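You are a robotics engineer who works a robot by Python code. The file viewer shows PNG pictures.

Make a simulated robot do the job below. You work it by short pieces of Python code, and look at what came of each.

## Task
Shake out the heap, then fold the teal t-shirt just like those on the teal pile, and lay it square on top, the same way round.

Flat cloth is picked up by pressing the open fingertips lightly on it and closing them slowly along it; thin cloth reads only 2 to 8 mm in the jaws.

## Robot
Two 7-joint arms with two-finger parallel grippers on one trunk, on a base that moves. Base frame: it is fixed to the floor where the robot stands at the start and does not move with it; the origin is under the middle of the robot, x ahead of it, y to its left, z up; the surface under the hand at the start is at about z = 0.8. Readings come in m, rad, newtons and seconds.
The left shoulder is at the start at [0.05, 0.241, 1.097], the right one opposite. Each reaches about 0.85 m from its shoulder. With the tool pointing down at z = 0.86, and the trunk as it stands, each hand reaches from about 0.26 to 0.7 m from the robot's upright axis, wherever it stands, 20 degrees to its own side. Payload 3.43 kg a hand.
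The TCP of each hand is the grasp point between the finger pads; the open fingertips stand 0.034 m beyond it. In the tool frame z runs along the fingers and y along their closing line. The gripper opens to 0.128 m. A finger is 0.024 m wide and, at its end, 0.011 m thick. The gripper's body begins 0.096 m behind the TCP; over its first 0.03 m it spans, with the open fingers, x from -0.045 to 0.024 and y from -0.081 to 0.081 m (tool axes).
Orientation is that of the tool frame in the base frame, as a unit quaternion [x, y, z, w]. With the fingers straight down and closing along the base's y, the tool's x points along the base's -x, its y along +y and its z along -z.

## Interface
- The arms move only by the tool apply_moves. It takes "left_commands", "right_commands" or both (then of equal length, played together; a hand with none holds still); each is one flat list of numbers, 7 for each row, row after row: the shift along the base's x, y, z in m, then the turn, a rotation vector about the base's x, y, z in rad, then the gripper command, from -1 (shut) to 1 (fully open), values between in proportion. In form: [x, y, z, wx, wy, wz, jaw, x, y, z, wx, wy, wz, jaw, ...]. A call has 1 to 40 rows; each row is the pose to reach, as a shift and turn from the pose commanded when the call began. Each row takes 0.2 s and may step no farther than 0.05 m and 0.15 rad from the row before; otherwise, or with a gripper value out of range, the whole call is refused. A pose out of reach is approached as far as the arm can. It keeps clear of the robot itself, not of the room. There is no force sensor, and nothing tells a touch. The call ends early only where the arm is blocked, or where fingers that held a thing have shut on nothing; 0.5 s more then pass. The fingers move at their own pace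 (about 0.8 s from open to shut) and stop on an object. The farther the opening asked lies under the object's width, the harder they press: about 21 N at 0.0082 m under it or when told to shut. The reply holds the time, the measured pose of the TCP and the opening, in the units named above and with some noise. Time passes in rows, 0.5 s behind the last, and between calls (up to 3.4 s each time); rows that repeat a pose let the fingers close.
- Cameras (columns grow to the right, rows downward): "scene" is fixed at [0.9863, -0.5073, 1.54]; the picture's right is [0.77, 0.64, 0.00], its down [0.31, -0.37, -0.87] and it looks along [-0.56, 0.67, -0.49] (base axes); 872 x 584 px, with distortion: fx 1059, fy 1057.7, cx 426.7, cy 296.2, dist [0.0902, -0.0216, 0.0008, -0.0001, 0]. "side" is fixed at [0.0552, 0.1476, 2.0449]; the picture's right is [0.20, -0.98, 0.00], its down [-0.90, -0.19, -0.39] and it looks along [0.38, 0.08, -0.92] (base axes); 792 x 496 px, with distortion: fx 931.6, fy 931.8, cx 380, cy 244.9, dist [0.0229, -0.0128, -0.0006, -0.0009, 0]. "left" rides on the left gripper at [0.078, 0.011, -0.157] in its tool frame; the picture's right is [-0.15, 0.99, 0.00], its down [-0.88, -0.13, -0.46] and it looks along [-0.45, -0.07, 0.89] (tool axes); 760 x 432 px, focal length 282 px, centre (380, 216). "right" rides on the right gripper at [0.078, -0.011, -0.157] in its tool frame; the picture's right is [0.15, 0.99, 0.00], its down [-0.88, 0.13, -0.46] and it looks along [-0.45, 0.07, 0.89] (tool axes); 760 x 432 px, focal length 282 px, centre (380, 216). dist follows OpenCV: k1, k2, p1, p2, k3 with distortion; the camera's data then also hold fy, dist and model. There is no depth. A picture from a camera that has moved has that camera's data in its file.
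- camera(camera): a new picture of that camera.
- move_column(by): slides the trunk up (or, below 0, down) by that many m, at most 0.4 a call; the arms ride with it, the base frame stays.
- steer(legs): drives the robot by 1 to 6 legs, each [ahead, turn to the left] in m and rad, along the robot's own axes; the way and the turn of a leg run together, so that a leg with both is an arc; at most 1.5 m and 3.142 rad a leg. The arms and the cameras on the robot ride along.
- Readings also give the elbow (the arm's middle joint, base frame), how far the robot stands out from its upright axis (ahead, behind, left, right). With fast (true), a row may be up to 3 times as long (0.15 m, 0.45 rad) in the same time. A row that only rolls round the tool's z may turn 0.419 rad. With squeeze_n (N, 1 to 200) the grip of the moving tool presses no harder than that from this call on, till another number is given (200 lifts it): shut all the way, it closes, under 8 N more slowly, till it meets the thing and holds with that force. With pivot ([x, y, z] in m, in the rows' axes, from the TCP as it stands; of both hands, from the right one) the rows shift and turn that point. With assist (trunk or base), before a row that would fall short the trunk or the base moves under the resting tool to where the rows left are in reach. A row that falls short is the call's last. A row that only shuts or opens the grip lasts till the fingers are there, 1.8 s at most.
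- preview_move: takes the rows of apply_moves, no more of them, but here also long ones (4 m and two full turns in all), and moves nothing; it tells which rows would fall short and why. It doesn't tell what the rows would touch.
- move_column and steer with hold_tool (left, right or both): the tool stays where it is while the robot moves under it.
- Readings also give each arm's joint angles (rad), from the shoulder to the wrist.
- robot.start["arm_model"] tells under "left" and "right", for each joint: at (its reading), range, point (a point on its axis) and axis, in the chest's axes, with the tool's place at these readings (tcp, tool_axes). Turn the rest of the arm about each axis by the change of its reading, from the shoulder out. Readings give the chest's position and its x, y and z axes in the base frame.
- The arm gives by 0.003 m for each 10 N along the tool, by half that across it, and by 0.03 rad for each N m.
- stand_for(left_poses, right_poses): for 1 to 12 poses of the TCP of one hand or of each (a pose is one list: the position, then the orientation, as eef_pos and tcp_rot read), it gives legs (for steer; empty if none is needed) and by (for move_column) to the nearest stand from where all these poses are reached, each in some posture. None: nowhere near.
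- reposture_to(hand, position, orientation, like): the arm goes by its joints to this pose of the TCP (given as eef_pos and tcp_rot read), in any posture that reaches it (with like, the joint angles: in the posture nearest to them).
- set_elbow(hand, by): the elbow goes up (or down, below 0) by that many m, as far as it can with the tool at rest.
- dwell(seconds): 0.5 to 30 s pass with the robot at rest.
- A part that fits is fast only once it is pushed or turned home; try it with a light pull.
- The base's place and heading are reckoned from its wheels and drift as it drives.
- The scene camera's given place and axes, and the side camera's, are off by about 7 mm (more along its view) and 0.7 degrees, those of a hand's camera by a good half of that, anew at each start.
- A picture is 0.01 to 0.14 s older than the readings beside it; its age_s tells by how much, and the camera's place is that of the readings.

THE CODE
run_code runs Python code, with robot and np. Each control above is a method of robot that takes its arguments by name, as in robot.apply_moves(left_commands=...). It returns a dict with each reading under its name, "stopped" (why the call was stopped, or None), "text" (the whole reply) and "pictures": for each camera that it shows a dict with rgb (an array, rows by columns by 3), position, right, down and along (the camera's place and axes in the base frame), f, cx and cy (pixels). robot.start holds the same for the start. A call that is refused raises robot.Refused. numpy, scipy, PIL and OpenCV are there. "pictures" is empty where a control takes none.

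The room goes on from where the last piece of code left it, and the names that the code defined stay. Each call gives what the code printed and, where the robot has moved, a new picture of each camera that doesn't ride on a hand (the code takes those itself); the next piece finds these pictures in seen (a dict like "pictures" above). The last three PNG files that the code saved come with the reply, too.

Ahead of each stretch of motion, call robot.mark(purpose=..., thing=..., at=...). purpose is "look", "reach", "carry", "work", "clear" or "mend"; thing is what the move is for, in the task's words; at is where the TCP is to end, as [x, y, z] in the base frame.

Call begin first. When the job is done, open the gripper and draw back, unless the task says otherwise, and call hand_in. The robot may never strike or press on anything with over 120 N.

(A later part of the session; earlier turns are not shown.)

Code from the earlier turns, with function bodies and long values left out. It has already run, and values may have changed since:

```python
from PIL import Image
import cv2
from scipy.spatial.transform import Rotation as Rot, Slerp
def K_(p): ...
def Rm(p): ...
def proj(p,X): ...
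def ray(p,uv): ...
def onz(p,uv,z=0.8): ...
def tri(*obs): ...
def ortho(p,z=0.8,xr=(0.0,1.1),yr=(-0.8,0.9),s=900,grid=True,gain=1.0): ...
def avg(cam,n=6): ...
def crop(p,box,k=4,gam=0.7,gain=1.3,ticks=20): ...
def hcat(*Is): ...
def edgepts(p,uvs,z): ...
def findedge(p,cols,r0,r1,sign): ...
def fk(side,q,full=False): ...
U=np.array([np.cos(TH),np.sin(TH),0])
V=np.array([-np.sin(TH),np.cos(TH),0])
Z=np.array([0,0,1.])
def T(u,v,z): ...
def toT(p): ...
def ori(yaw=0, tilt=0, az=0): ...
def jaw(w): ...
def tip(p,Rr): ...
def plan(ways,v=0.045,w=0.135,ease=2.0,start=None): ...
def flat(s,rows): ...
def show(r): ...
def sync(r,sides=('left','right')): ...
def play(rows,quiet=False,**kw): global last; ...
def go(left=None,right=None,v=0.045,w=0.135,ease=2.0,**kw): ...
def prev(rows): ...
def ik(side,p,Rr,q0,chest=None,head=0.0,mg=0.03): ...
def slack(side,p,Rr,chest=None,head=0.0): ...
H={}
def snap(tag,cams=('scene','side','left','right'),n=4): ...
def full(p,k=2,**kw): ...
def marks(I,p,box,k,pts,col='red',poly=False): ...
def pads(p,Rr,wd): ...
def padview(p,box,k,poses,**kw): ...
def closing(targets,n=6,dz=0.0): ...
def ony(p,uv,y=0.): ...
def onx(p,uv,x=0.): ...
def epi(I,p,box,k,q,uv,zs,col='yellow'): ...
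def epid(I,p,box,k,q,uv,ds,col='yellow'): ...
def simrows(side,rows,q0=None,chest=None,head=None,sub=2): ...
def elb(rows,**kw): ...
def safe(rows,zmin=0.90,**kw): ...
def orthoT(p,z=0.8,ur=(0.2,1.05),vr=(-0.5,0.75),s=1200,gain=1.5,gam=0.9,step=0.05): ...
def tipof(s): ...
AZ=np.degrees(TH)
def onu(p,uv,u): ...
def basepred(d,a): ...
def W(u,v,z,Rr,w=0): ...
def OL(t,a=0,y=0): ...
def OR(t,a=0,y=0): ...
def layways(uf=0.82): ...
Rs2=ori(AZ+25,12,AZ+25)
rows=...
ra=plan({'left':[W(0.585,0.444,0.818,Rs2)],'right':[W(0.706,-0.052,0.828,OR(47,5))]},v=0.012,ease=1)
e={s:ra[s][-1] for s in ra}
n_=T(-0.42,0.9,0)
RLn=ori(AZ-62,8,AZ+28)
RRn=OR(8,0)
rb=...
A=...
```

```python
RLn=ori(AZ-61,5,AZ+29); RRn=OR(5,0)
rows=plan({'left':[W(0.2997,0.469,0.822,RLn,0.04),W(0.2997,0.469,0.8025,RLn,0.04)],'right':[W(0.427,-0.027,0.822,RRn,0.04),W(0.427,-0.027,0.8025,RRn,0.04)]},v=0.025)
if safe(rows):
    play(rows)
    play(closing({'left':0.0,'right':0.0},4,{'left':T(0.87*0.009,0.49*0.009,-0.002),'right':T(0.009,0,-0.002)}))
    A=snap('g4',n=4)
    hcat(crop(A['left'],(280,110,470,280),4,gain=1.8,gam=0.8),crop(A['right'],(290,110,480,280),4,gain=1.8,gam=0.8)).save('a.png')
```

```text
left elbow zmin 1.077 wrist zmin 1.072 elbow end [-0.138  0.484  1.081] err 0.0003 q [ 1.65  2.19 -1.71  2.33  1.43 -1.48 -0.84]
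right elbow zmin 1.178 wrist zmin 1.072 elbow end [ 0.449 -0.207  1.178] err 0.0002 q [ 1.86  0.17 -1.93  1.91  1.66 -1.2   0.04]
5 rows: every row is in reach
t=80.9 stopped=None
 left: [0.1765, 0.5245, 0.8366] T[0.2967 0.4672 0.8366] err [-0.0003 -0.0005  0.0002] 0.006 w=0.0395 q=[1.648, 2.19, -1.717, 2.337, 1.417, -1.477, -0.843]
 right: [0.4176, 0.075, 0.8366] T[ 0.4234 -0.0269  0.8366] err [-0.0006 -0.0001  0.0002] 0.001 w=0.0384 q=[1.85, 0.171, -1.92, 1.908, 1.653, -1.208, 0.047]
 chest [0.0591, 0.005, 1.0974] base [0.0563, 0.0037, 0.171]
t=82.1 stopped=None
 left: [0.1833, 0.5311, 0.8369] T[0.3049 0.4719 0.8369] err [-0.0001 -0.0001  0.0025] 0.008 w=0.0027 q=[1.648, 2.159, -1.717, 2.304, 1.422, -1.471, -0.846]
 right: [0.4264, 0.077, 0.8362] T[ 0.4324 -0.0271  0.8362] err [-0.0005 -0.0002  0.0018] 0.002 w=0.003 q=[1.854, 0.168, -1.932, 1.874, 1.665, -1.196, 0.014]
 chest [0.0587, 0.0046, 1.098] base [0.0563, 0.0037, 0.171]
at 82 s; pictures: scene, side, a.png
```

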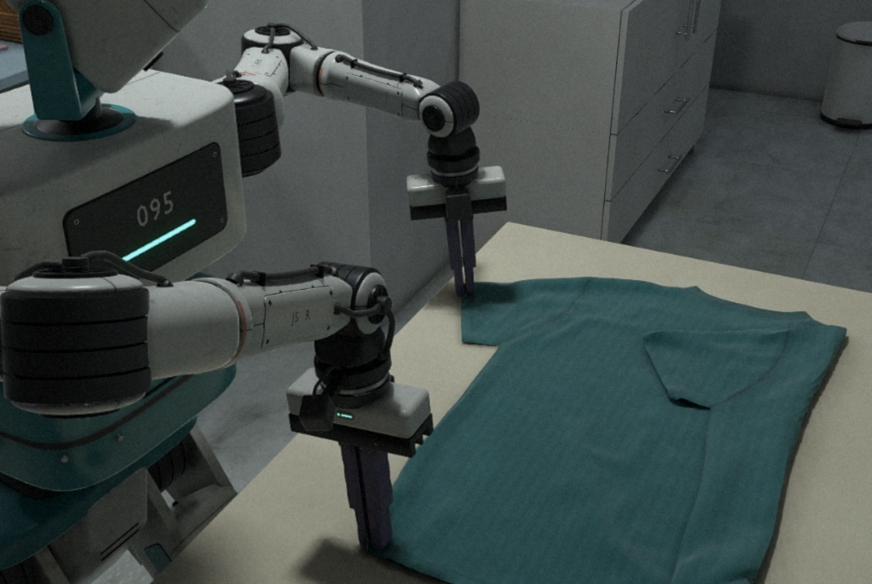

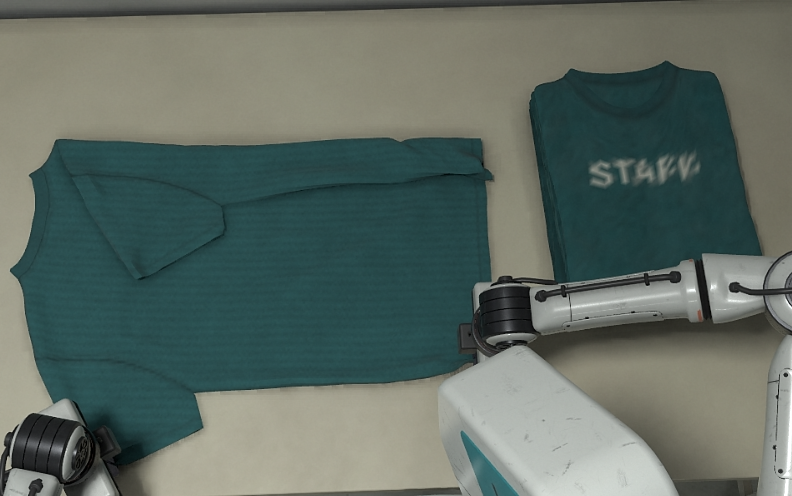

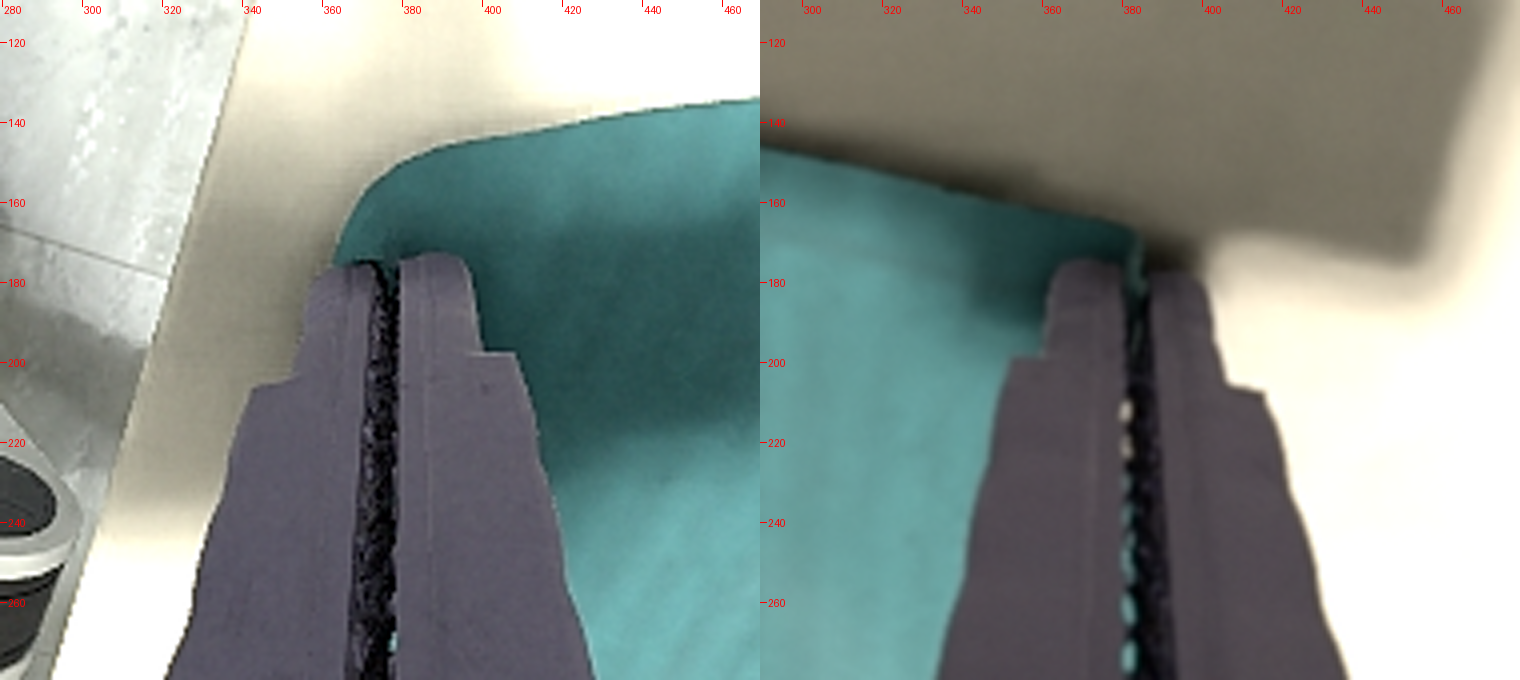

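```python
def arcway(f):
    a=np.pi*f
    l=W(0.503-0.195*np.cos(a),0.4735-0.022*f,0.803+0.030*f+0.135*np.sin(a),ori(AZ-61-50*f,5+7*f,AZ+29-10*f))
    r=W(0.505-0.069*np.cos(a),-0.027-0.008*f,0.803+0.022*f+0.045*np.sin(a),OR(5-15*f,0))
    return l,r
ws=[arcway(f) for f in np.linspace(0,1,9)[1:]]
rows=plan({'left':[w[0] for w in ws],'right':[w[1] for w in ws]},v=0.03)
if safe(rows):
    robot.mark(purpose='work',thing='fold the near side of the t-shirt onto its back',at=[float(x) for x in ws[-1][0][0]])
    play(rows)
    A=snap('fold2',n=5)
    orthoT(A['side'],0.81,(0.2,1.0),(-0.3,0.75),1400,gain=1.7).save('a.png')
    hcat(full(A['left'],1,gain=1.3),full(A['right'],1,gain=1.3)).save('b.png')
```

```text
left elbow zmin 1.082 wrist zmin 1.084 elbow end [0.228 0.516 1.088] err 0.0003 q [ 1.51  0.92 -1.45  0.96  1.41 -1.42 -1.82]
right elbow zmin 1.126 wrist zmin 1.075 elbow end [ 0.445 -0.134  1.126] err 0.0003 q [ 1.68 -0.06 -1.84  0.84  1.96 -1.56 -0.78]
19 rows: every row is in reach
t=86.4 stopped=None
 left: [0.5634, 0.6014, 0.8666] T[0.6908 0.4494 0.8666] err [-0.0006  0.0001  0.0003] 0.004 w=0.0027 q=[1.517, 0.922, -1.463, 0.967, 1.419, -1.417, -1.815]
 right: [0.5714, 0.1049, 0.859] T[ 0.5799 -0.0346  0.859 ] err [-0.0001  0.0004  0.0005] 0.004 w=0.003 q=[1.672, -0.063, -1.826, 0.845, 1.946, -1.567, -0.773]
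 chest [0.0589, 0.005, 1.0974] base [0.0563, 0.0037, 0.171]
at 87 s; pictures: scene, side, a.png, b.png
```

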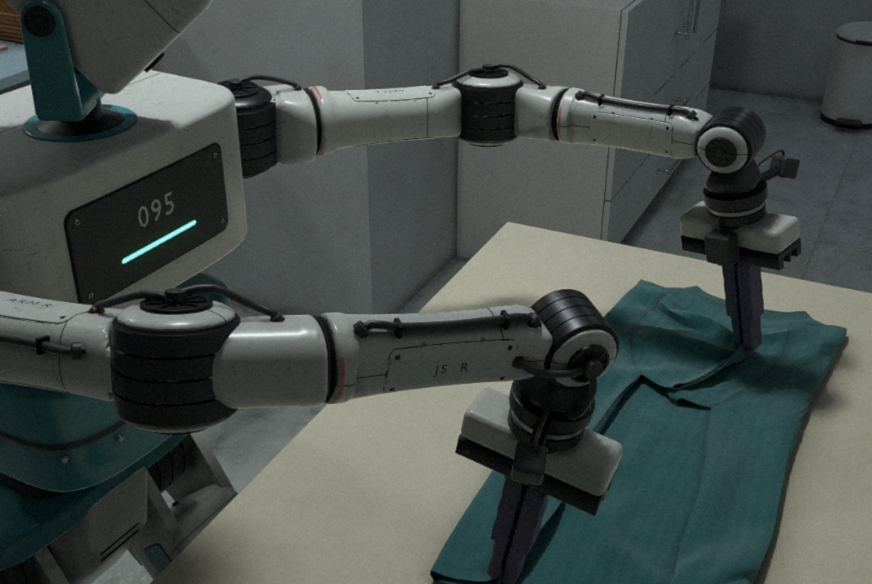

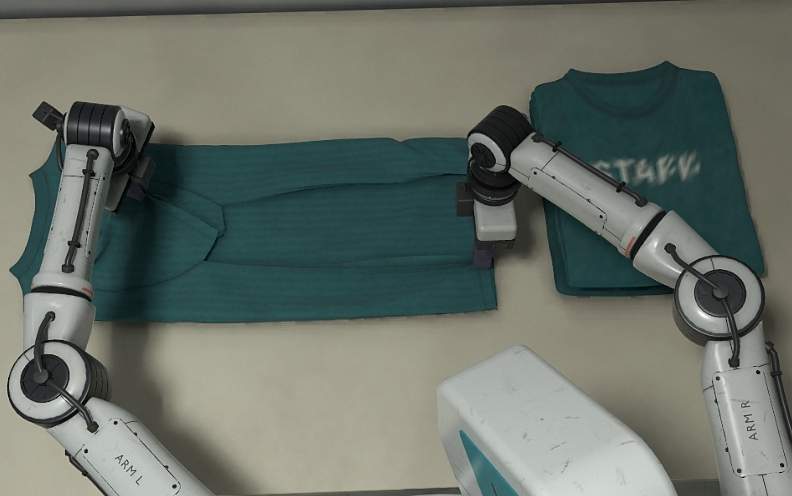

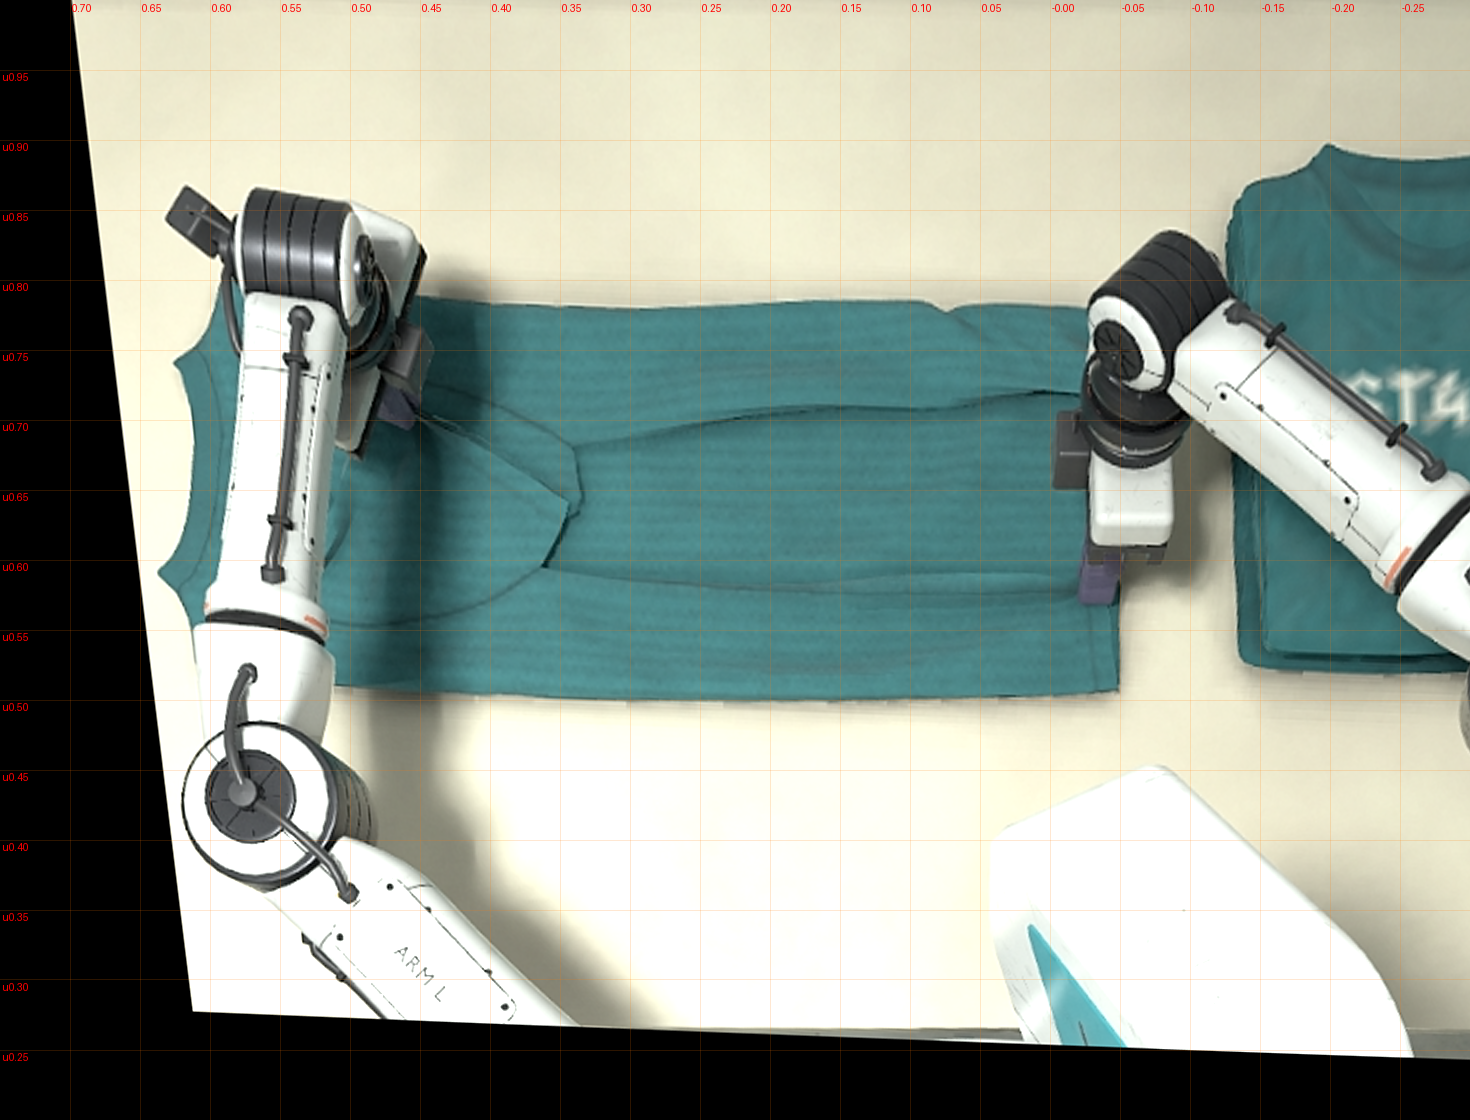

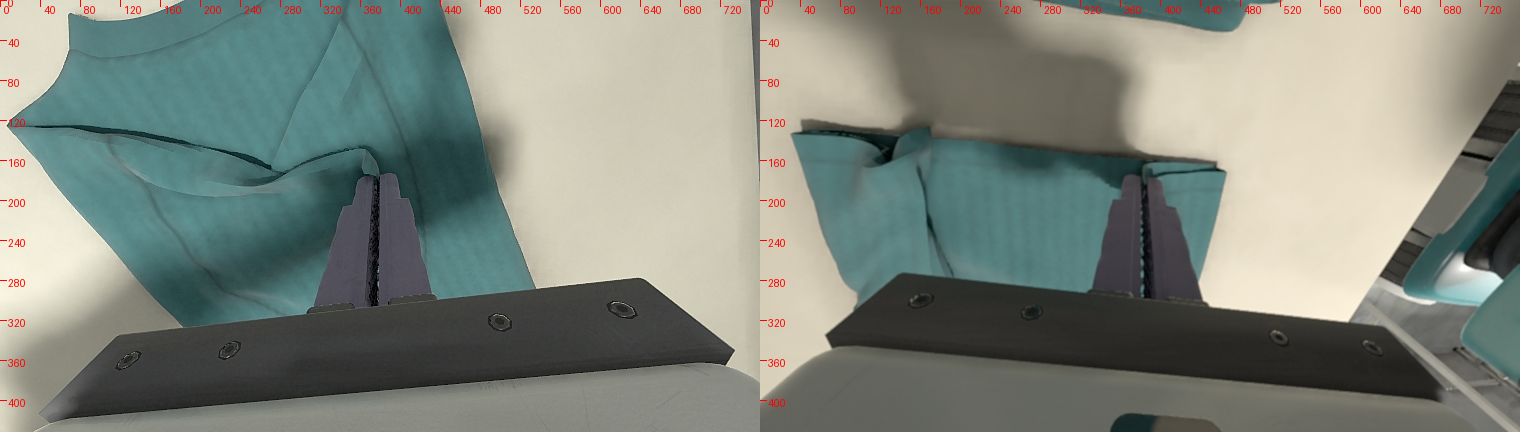

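```python
hcat(orthoT(A['left'],0.812,(0.45,0.85),(0.3,0.7),2000,gain=1.5,step=0.02),orthoT(A['right'],0.81,(0.45,0.85),(-0.2,0.2),2000,gain=1.3,step=0.02)).save('a.png')
print(toT(onz(A['left'],(7,125),0.81)),toT(onz(A['scene'],(641,280),0.81)),toT(onz(A['scene'],(846,328),0.81)),toT(onz(A['scene'],(697,287),0.803)),toT(onz(A['scene'],(806,312),0.803)))
```

```text
[0.5149 0.6088 0.81  ] [0.5225 0.6294 0.81  ] [0.8023 0.6154 0.81  ] [0.5976 0.6566 0.803 ] [0.748  0.6497 0.803 ]
at 87 s; pictures: a.png
```

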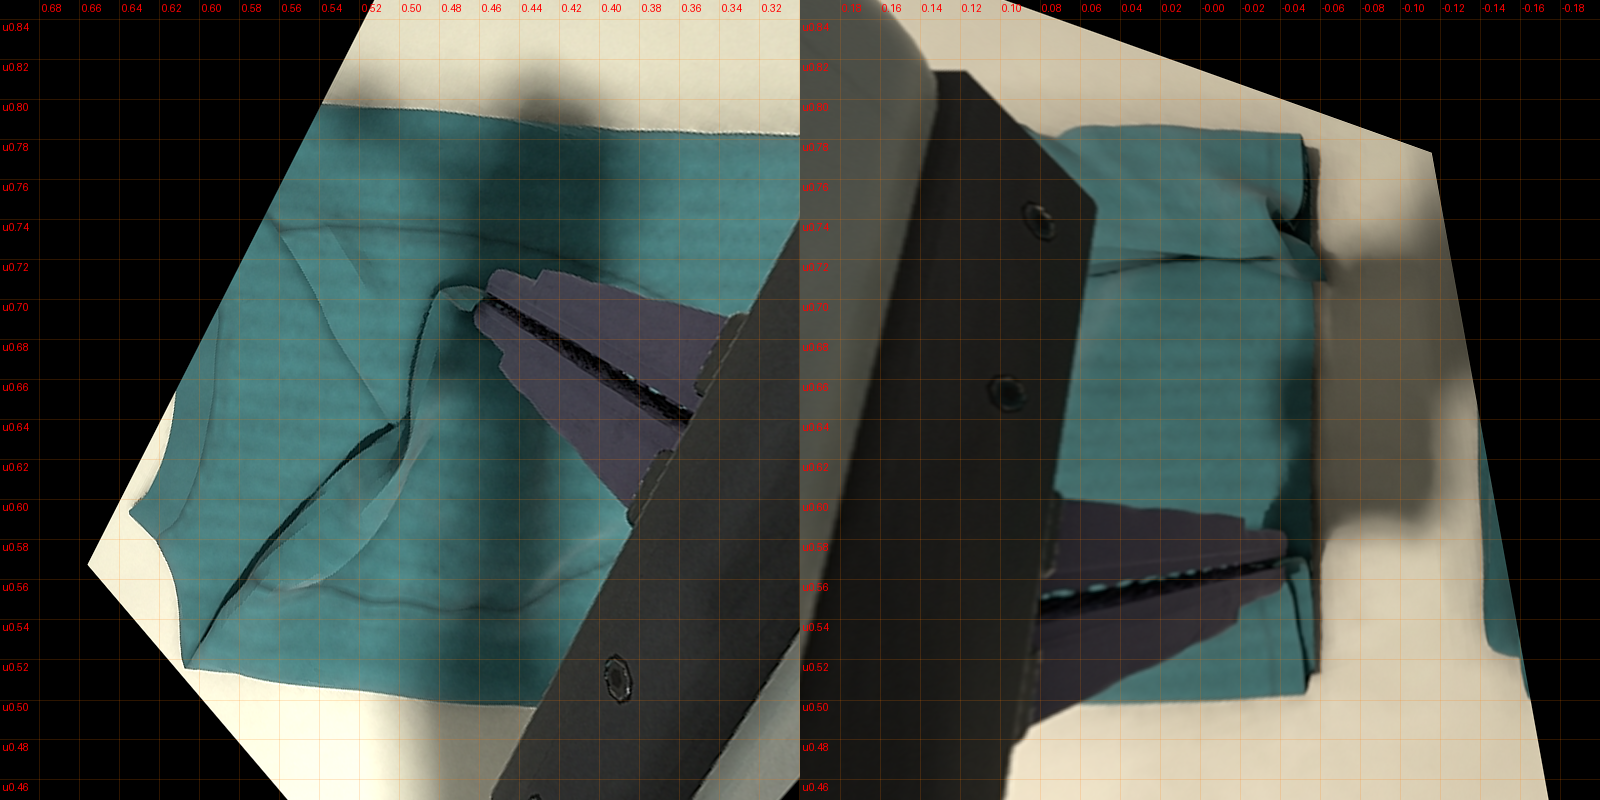

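```python
RLe=ori(AZ-116,14,AZ+10); RRe=OR(-14,0)
ra=plan({'left':[W(0.724,0.438,0.828,RLe)],'right':[W(0.59,-0.036,0.818,RRe)]},v=0.012,ease=1)
e={s:ra[s][-1] for s in ra}
dl=T(np.cos(np.radians(-26)),np.sin(np.radians(-26)),0)
for k,wd in enumerate((0.012,0.024,0.034,0.04)):
    ra['left'].append([e['left'][0]+dl*(wd*0.45)+Z*0.001*k,e['left'][1],wd])
    ra['right'].append([e['right'][0]+U*(wd*0.45)+Z*0.001*k,e['right'][1],wd])
RLh=ori(AZ-175,24,AZ-10); RRh=ori(AZ+2,12,AZ)
rb=plan({'left':[W(0.765,0.415,0.85,ori(AZ-118,20,AZ+10),0.04),W(0.765,0.2,0.92,ori(AZ-150,24,AZ),0.04),W(0.752,-0.04,0.875,RLh,0.045)],
         'right':[W(0.625,-0.036,0.845,OR(-4,0),0.04),W(0.57,-0.04,0.895,ori(AZ+40,6,AZ),0.04),W(0.532,-0.04,0.875,RRh,0.045)]},start={s:ra[s][-1] for s in ra})
if safe({s:ra[s]+rb[s] for s in ra}):
    robot.mark(purpose='work',thing='fold the near side of the t-shirt onto its back',at=[float(x) for x in e['left'][0]])
    play(ra)
    robot.mark(purpose='reach',thing='hem corners of the t-shirt',at=[float(x) for x in T(0.752,-0.04,0.836)])
    play(rb)
    A=snap('pre5',n=5)
    orthoT(A['side'],0.81,(0.2,1.0),(-0.3,0.75),1400,gain=1.7).save('a.png')
    hcat(orthoT(A['left'],0.808,(0.55,0.95),(-0.2,0.2),2000,gain=1.4,step=0.02),orthoT(A['right'],0.808,(0.35,0.75),(-0.2,0.2),2000,gain=1.3,step=0.02)).save('b.png')
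```

```text
left elbow zmin 1.085 wrist zmin 1.090 elbow end [0.375 0.292 1.107] err 0.0003 q [ 1.6   0.03 -1.53  0.82  1.29 -1.3  -2.16]
right elbow zmin 1.089 wrist zmin 1.080 elbow end [ 0.433 -0.211  1.224] err 0.0079 q [ 2.02  0.17 -1.96  1.66  1.79 -1.2   1.29]
22 rows: right hand would fall short: row 5, 6, 7, 8 (row 5: the arm is stretched; short by 0.006 m and 0.0 rad; another posture of the arm reaches the last pose; with assist the robot looks for a place from which the rows are in reach)
at 87 s; pictures: scene, side
```

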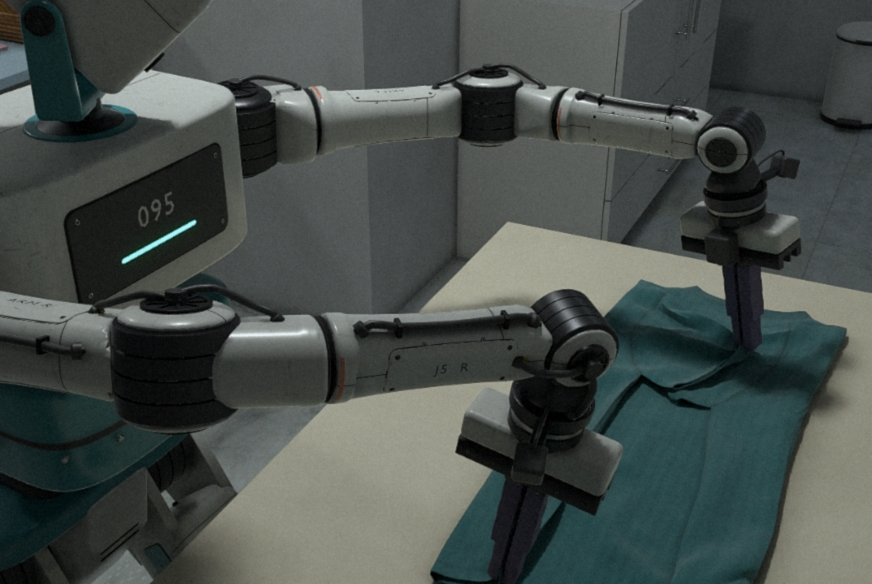

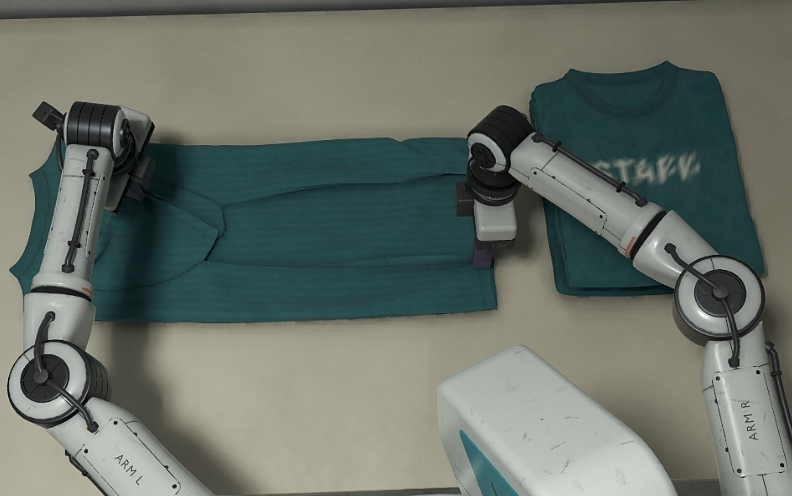

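```python
RRe=OR(-6,0)
ra=plan({'left':[W(0.724,0.438,0.828,RLe)],'right':[W(0.59,-0.036,0.818,RRe)]},v=0.012,ease=1)
e={s:ra[s][-1] for s in ra}
for k,wd in enumerate((0.012,0.024,0.034,0.04)):
    ra['left'].append([e['left'][0]+dl*(wd*0.45)+Z*0.001*k,e['left'][1],wd])
    ra['right'].append([e['right'][0]+U*(wd*0.45)+Z*0.001*k,e['right'][1],wd])
rb=plan({'left':[W(0.765,0.415,0.85,ori(AZ-118,22,AZ+10),0.04),W(0.765,0.2,0.92,ori(AZ-150,24,AZ),0.04),W(0.752,-0.04,0.875,RLh,0.045)],
         'right':[W(0.63,-0.036,0.845,OR(3,0),0.04),W(0.57,-0.04,0.895,ori(AZ+40,8,AZ),0.04),W(0.532,-0.04,0.875,RRh,0.045)]},start={s:ra[s][-1] for s in ra})
if safe({s:ra[s]+rb[s] for s in ra}):
    robot.mark(purpose='work',thing='fold the near side of the t-shirt onto its back',at=[float(x) for x in e['left'][0]])
    play(ra)
    robot.mark(purpose='reach',thing='hem corners of the t-shirt',at=[float(x) for x in T(0.752,-0.04,0.836)])
    play(rb)
    A=snap('pre5',n=5)
    orthoT(A['side'],0.81,(0.2,1.0),(-0.3,0.75),1400,gain=1.7).save('a.png')
    hcat(orthoT(A['left'],0.808,(0.55,0.95),(-0.2,0.2),2000,gain=1.4,step=0.02),orthoT(A['right'],0.808,(0.35,0.75),(-0.2,0.2),2000,gain=1.3,step=0.02)).save('b.png')
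```

```text
left elbow zmin 1.085 wrist zmin 1.090 elbow end [0.375 0.292 1.107] err 0.0003 q [ 1.6   0.03 -1.53  0.82  1.29 -1.3  -2.16]
right elbow zmin 1.118 wrist zmin 1.087 elbow end [ 0.431 -0.21   1.228] err 0.0003 q [ 2.03  0.17 -1.98  1.66  1.81 -1.18  1.29]
22 rows: every row is in reach
t=88.6 stopped=None
 left: [0.6082, 0.5912, 0.8639] T[0.7318 0.4288 0.8639] err [-0.0003  0.0001 -0.0001] 0.003 w=0.0399 q=[1.51, 0.77, -1.435, 0.749, 1.421, -1.363, -1.977]
 right: [0.6022, 0.1114, 0.8553] T[ 0.6114 -0.0357  0.8553] err [-0.0002  0.0003  0.0005] 0.002 w=0.0403 q=[1.651, -0.117, -1.824, 0.702, 1.892, -1.545, -0.852]
 chest [0.0591, 0.0051, 1.0973] base [0.0563, 0.0037, 0.171]
t=92.1 stopped=None
 left: [0.7254, 0.1394, 0.9067] T[ 0.7377 -0.0379  0.9067] err [-0.0006 -0.0005  0.0006] 0.005 w=0.0429 q=[1.602, 0.021, -1.532, 0.815, 1.293, -1.304, -2.155]
 right: [0.5193, 0.0864, 0.9086] T[ 0.5249 -0.0402  0.9086] err [ 0.     -0.0002  0.0003] 0.006 w=0.0433 q=[2.058, 0.159, -2.007, 1.66, 1.838, -1.154, 1.276]
 chest [0.0591, 0.005, 1.0972] base [0.0563, 0.0037, 0.171]
at 92 s; pictures: scene, side, a.png, b.png
```

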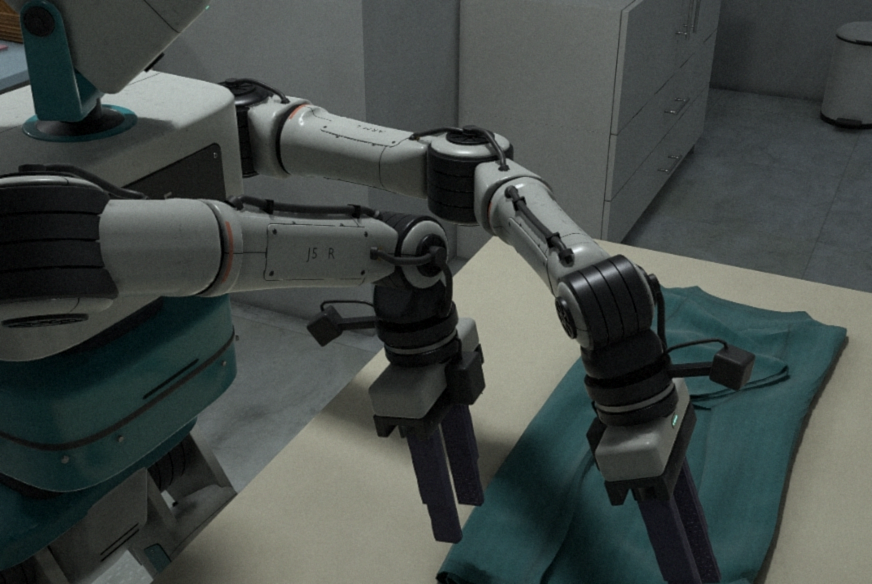

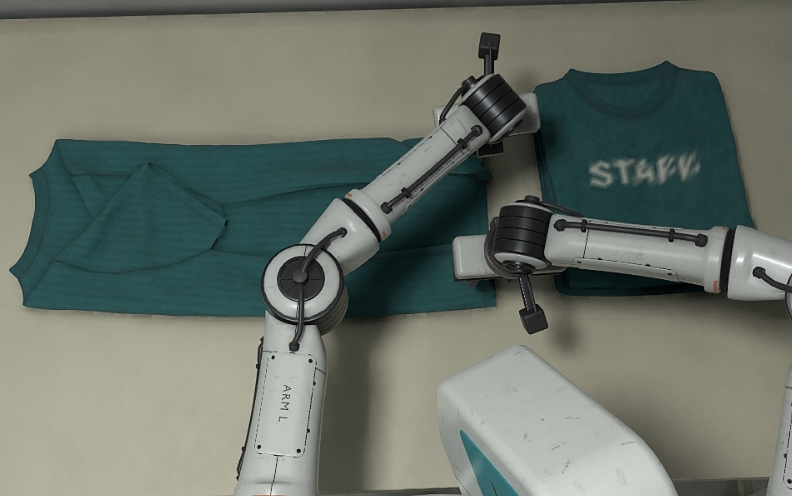

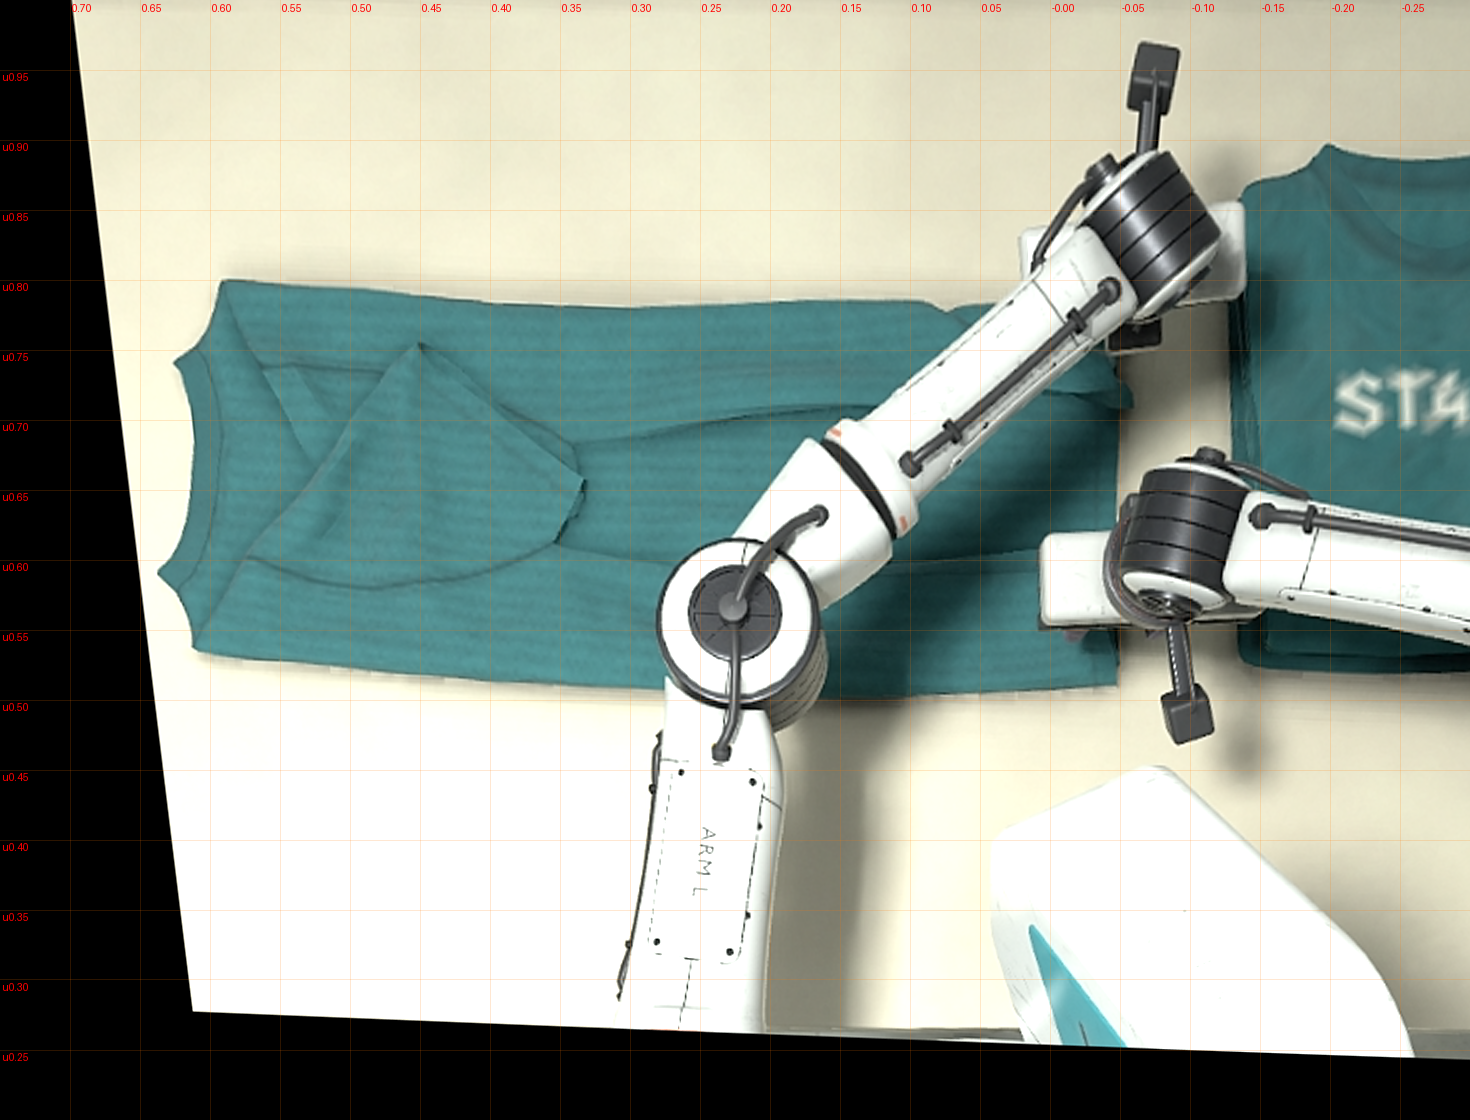

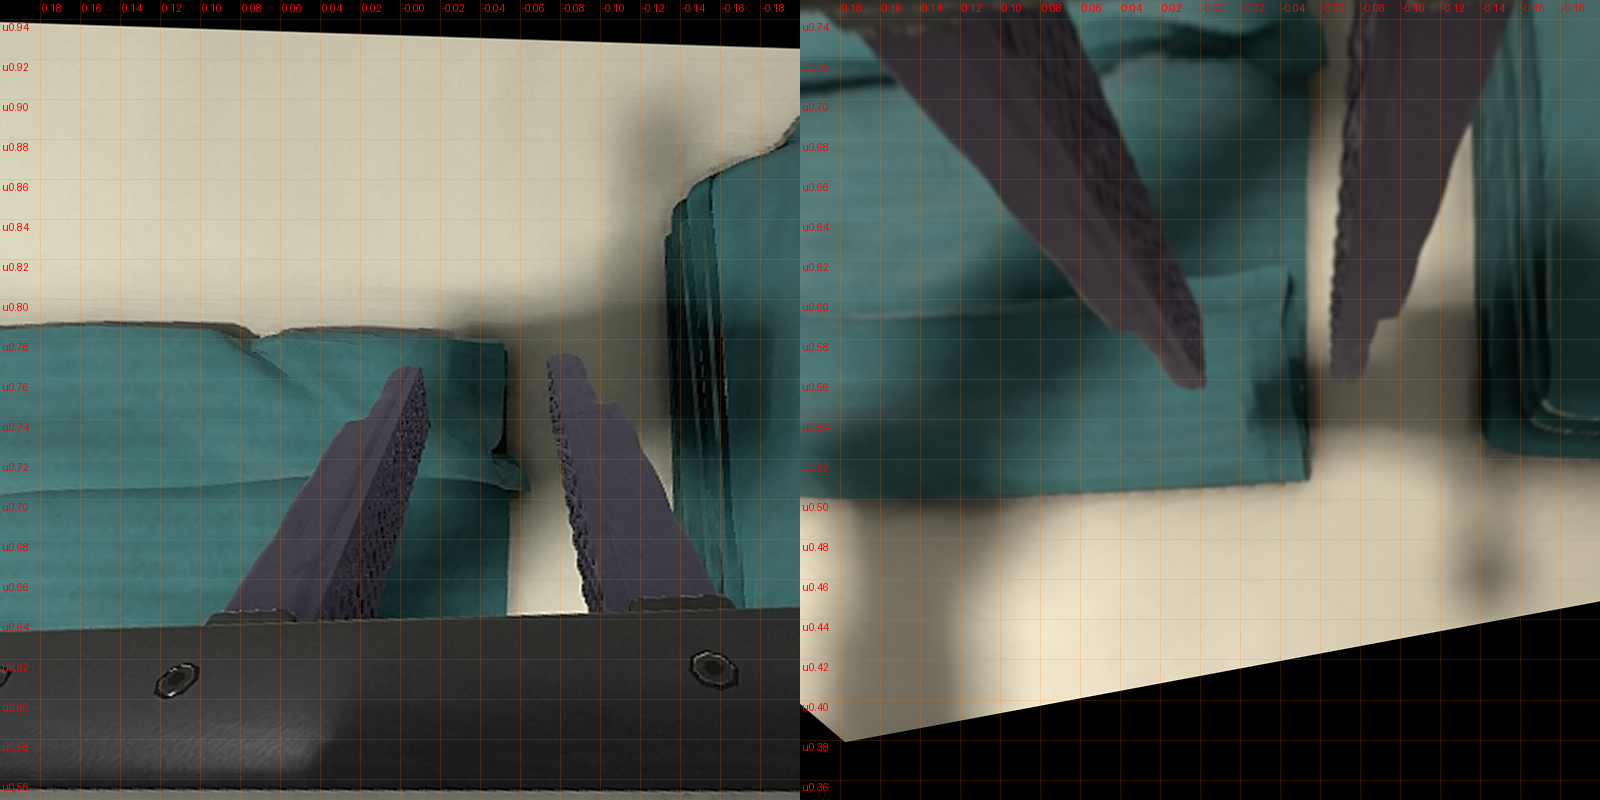

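```python
A=snap('pre5',n=8)
hcat(crop(A['left'],(400,60,760,330),3,gain=2.6,gam=0.7),crop(A['right'],(60,60,330,300),3,gain=2.2,gam=0.7)).save('a.png')
hcat(full(A['left'],1,gain=1.3),full(A['right'],1,gain=1.3)).save('b.png')
# the pile's left face, unwarped onto the plane v=-0.137
def faceview(p,v=-0.137,s=3500,gain=3.0):
    us=np.arange(0.49,0.89,1/s); zs=np.arange(0.89,0.785,-1/s); Zz,Uu=np.meshgrid(zs,us,indexing='ij')
    uv=proj(p,Uu[...,None]*U+v*V+Zz[...,None]*Z).astype(np.float32)
    im=cv2.remap(np.asarray(p['rgb'],np.float32),uv[...,0],uv[...,1],cv2.INTER_CUBIC)
    return Image.fromarray((np.clip(im/255*gain,0,1)**0.7*255).astype(np.uint8))
a,b=faceview(A['left']),faceview(A['right']); O=Image.new('RGB',(a.width,a.height*2)); O.paste(a,(0,0)); O.paste(b,(0,a.height)); O.save('c.png')
```

```text
at 92 s; pictures: a.png, b.png, c.png
```

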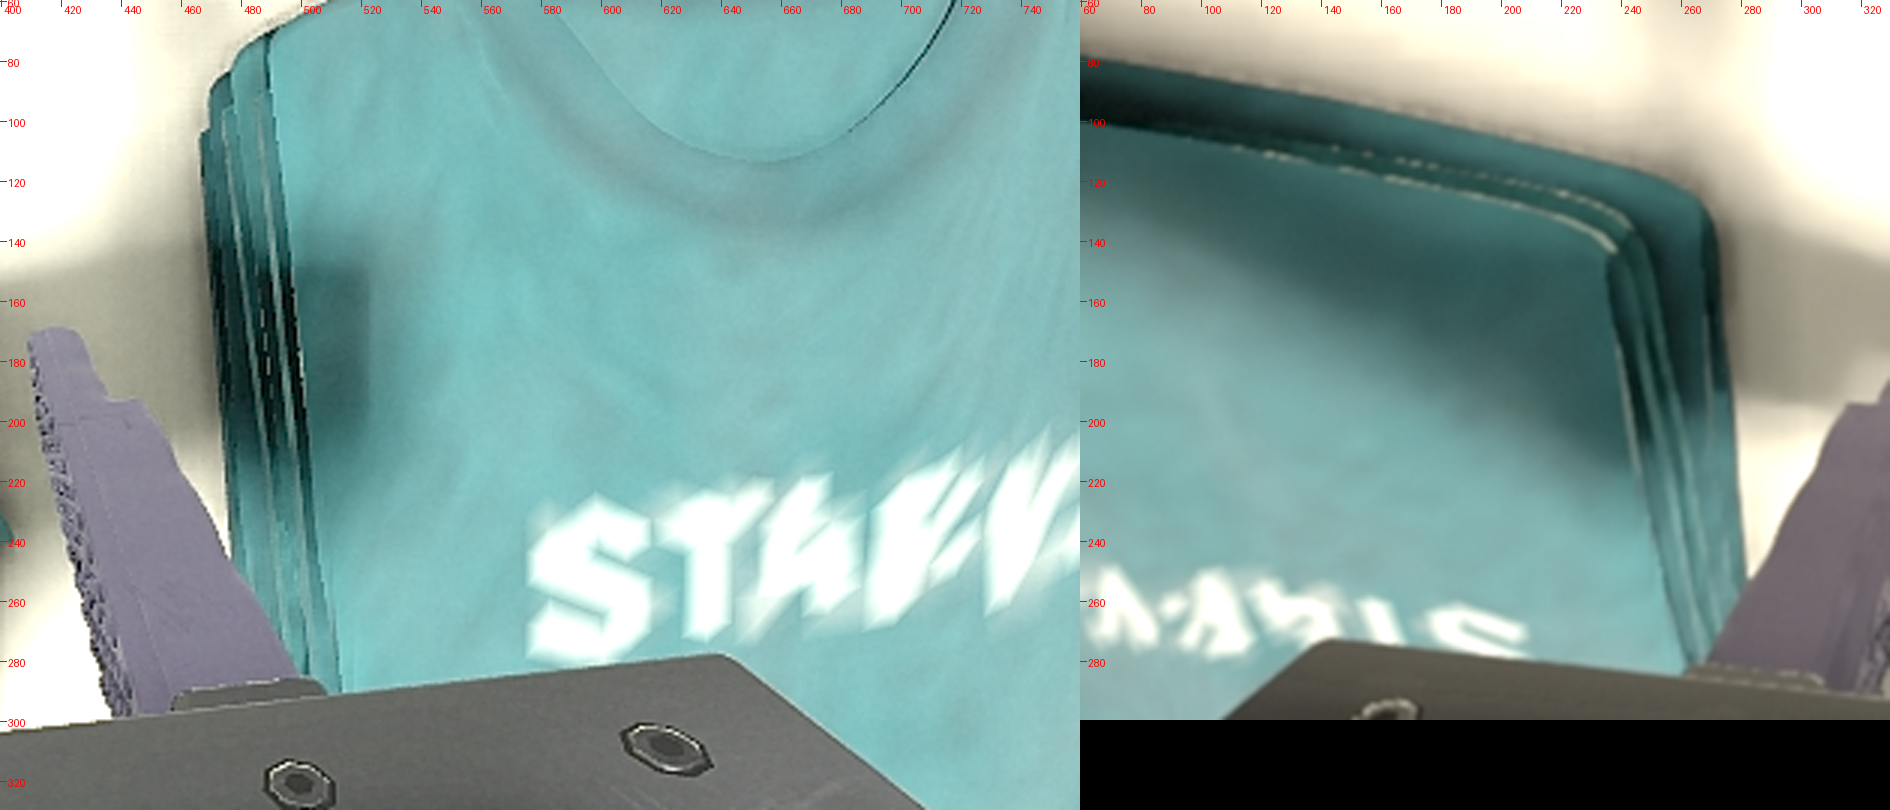

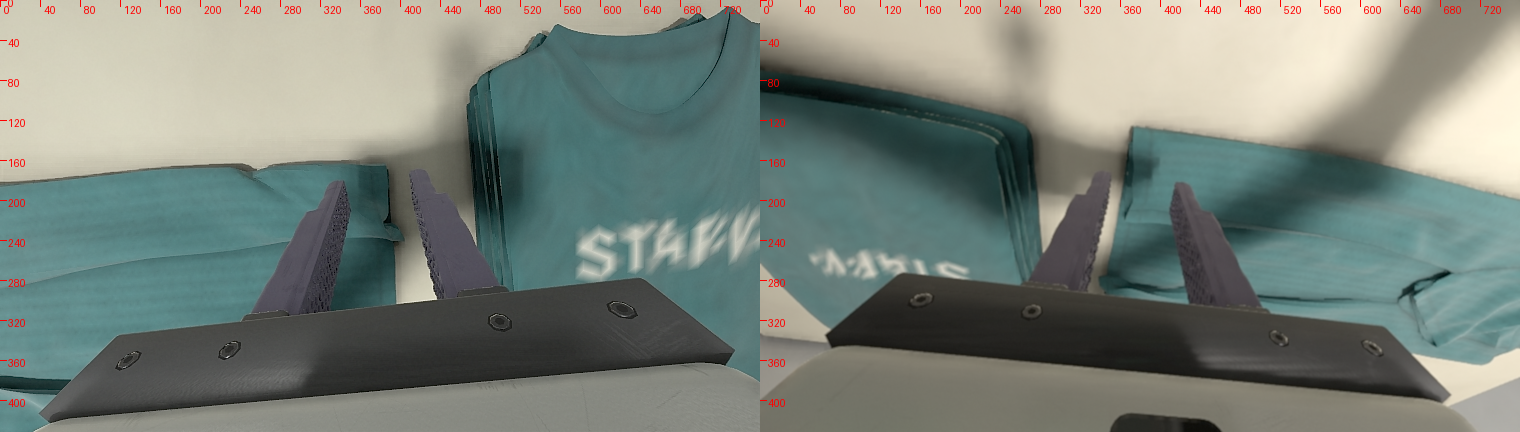

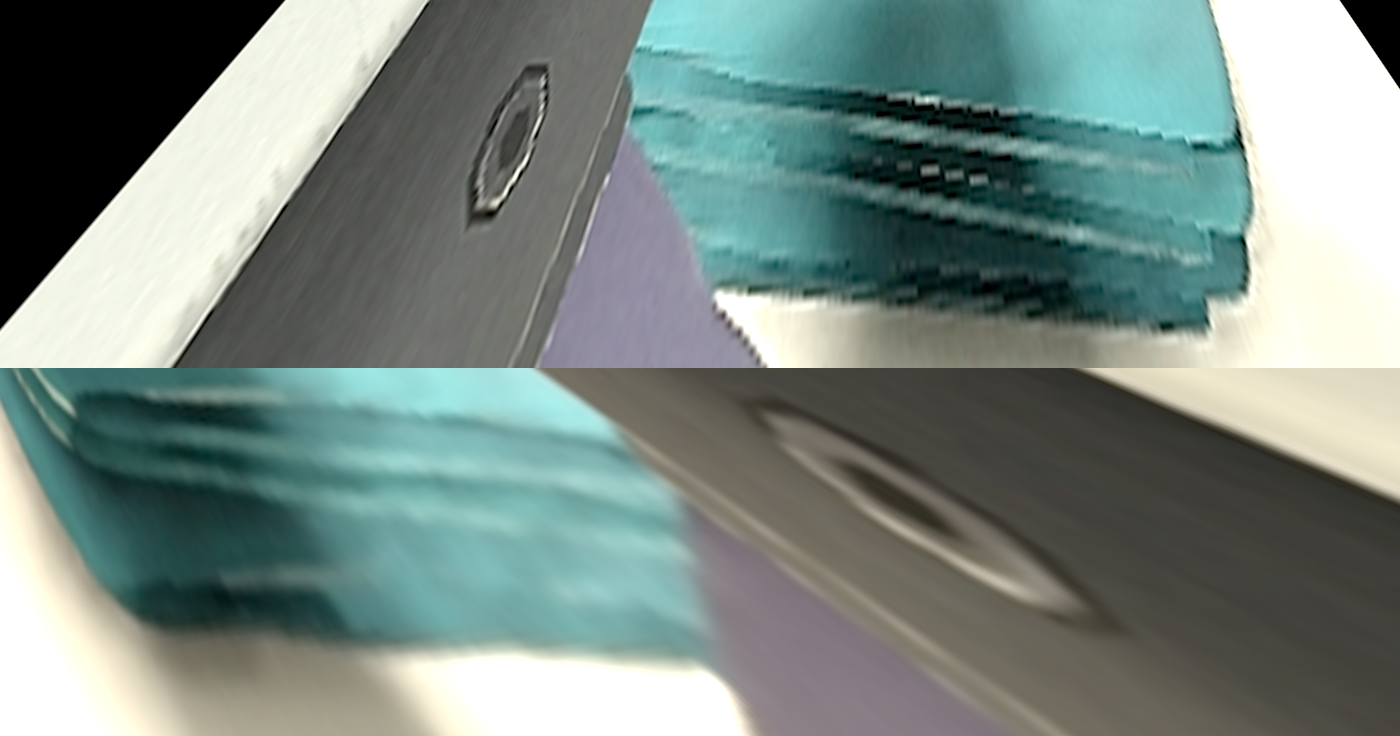

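```python
def OV(far,fwd,side,yaw=0):
    # closing along v; camera on the far side if far; fingers lean forward (+u) by fwd and toward +v by side (deg)
    return Rot.from_rotvec(U*np.radians(side))*Rot.from_rotvec(-V*np.radians(fwd))*ori(AZ+(-180 if far else 0)+yaw)
def lowz(Rr,wd): return min(c[2] for q in pads(tip([0,0,0],Rr),Rr,wd) for c in q)
RLh=OV(1,27,5); RRh=OV(0,6,5)
print(np.round(RLh.as_matrix()[:,2]@np.array([U,V,Z]).T,3),lowz(RLh,0.043),lowz(RRh,0.043))
zl_,zr_=0.7995-lowz(RLh,0.043),0.7997-lowz(RRh,0.043)
rows=plan({'left':[W(0.762,-0.0415,0.832,RLh,0.043),W(0.762,-0.0415,zl_,RLh,0.043)],'right':[W(0.530,-0.0415,0.83,RRh,0.043),W(0.530,-0.0415,zr_,RRh,0.043)]},v=0.025)
if safe(rows):
    play(rows)
    play(closing({'left':0.0,'right':0.0},5,{'left':T(0,0.012,-0.002),'right':T(0,0.012,-0.002)}))
    A=snap('g5',n=4)
    hcat(crop(A['left'],(280,110,470,280),4,gain=2.2,gam=0.8),crop(A['right'],(290,110,480,280),4,gain=2.0,gam=0.8)).save('a.png')
```

```text
[ 0.454  0.078 -0.888] -0.008259716785193594 -0.004082130050181862
left elbow zmin 1.077 wrist zmin 1.048 elbow end [0.377 0.243 1.077] err 0.0002 q [ 1.51 -0.13 -1.66  0.63  1.18 -1.23 -2.23]
right elbow zmin 1.186 wrist zmin 1.071 elbow end [ 0.447 -0.216  1.186] err 0.0003 q [ 1.89  0.19 -2.06  1.61  1.82 -1.04  1.24]
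4 rows: every row is in reach
t=93.4 stopped=None
 left: [0.7348, 0.1359, 0.8385] T[ 0.746  -0.0436  0.8385] err [-0.0007  0.0004  0.0006] 0.004 w=0.0429 q=[1.504, -0.126, -1.649, 0.644, 1.161, -1.236, -2.232]
 right: [0.5221, 0.0823, 0.8379] T[ 0.5266 -0.0448  0.8379] err [ 0.0003 -0.0003  0.0004] 0.003 w=0.0433 q=[1.89, 0.195, -2.056, 1.606, 1.826, -1.04, 1.23]
 chest [0.0589, 0.0051, 1.0978] base [0.0563, 0.0037, 0.171]
t=95.2 stopped=None
 left: [0.7322, 0.1459, 0.8391] T[ 0.7459 -0.0332  0.8391] err [-0.0004 -0.0012  0.0032] 0.007 w=0.0046 q=[1.506, -0.079, -1.649, 0.71, 1.15, -1.239, -2.206]
 right: [0.5189, 0.094, 0.8379] T[ 0.5263 -0.0327  0.8379] err [-0.0001 -0.0002  0.0024] 0.001 w=0.0042 q=[1.883, 0.162, -2.046, 1.581, 1.826, -1.045, 1.244]
 chest [0.0584, 0.0048, 1.0977] base [0.0563, 0.0037, 0.171]
at 95 s; pictures: scene, side, a.png
```

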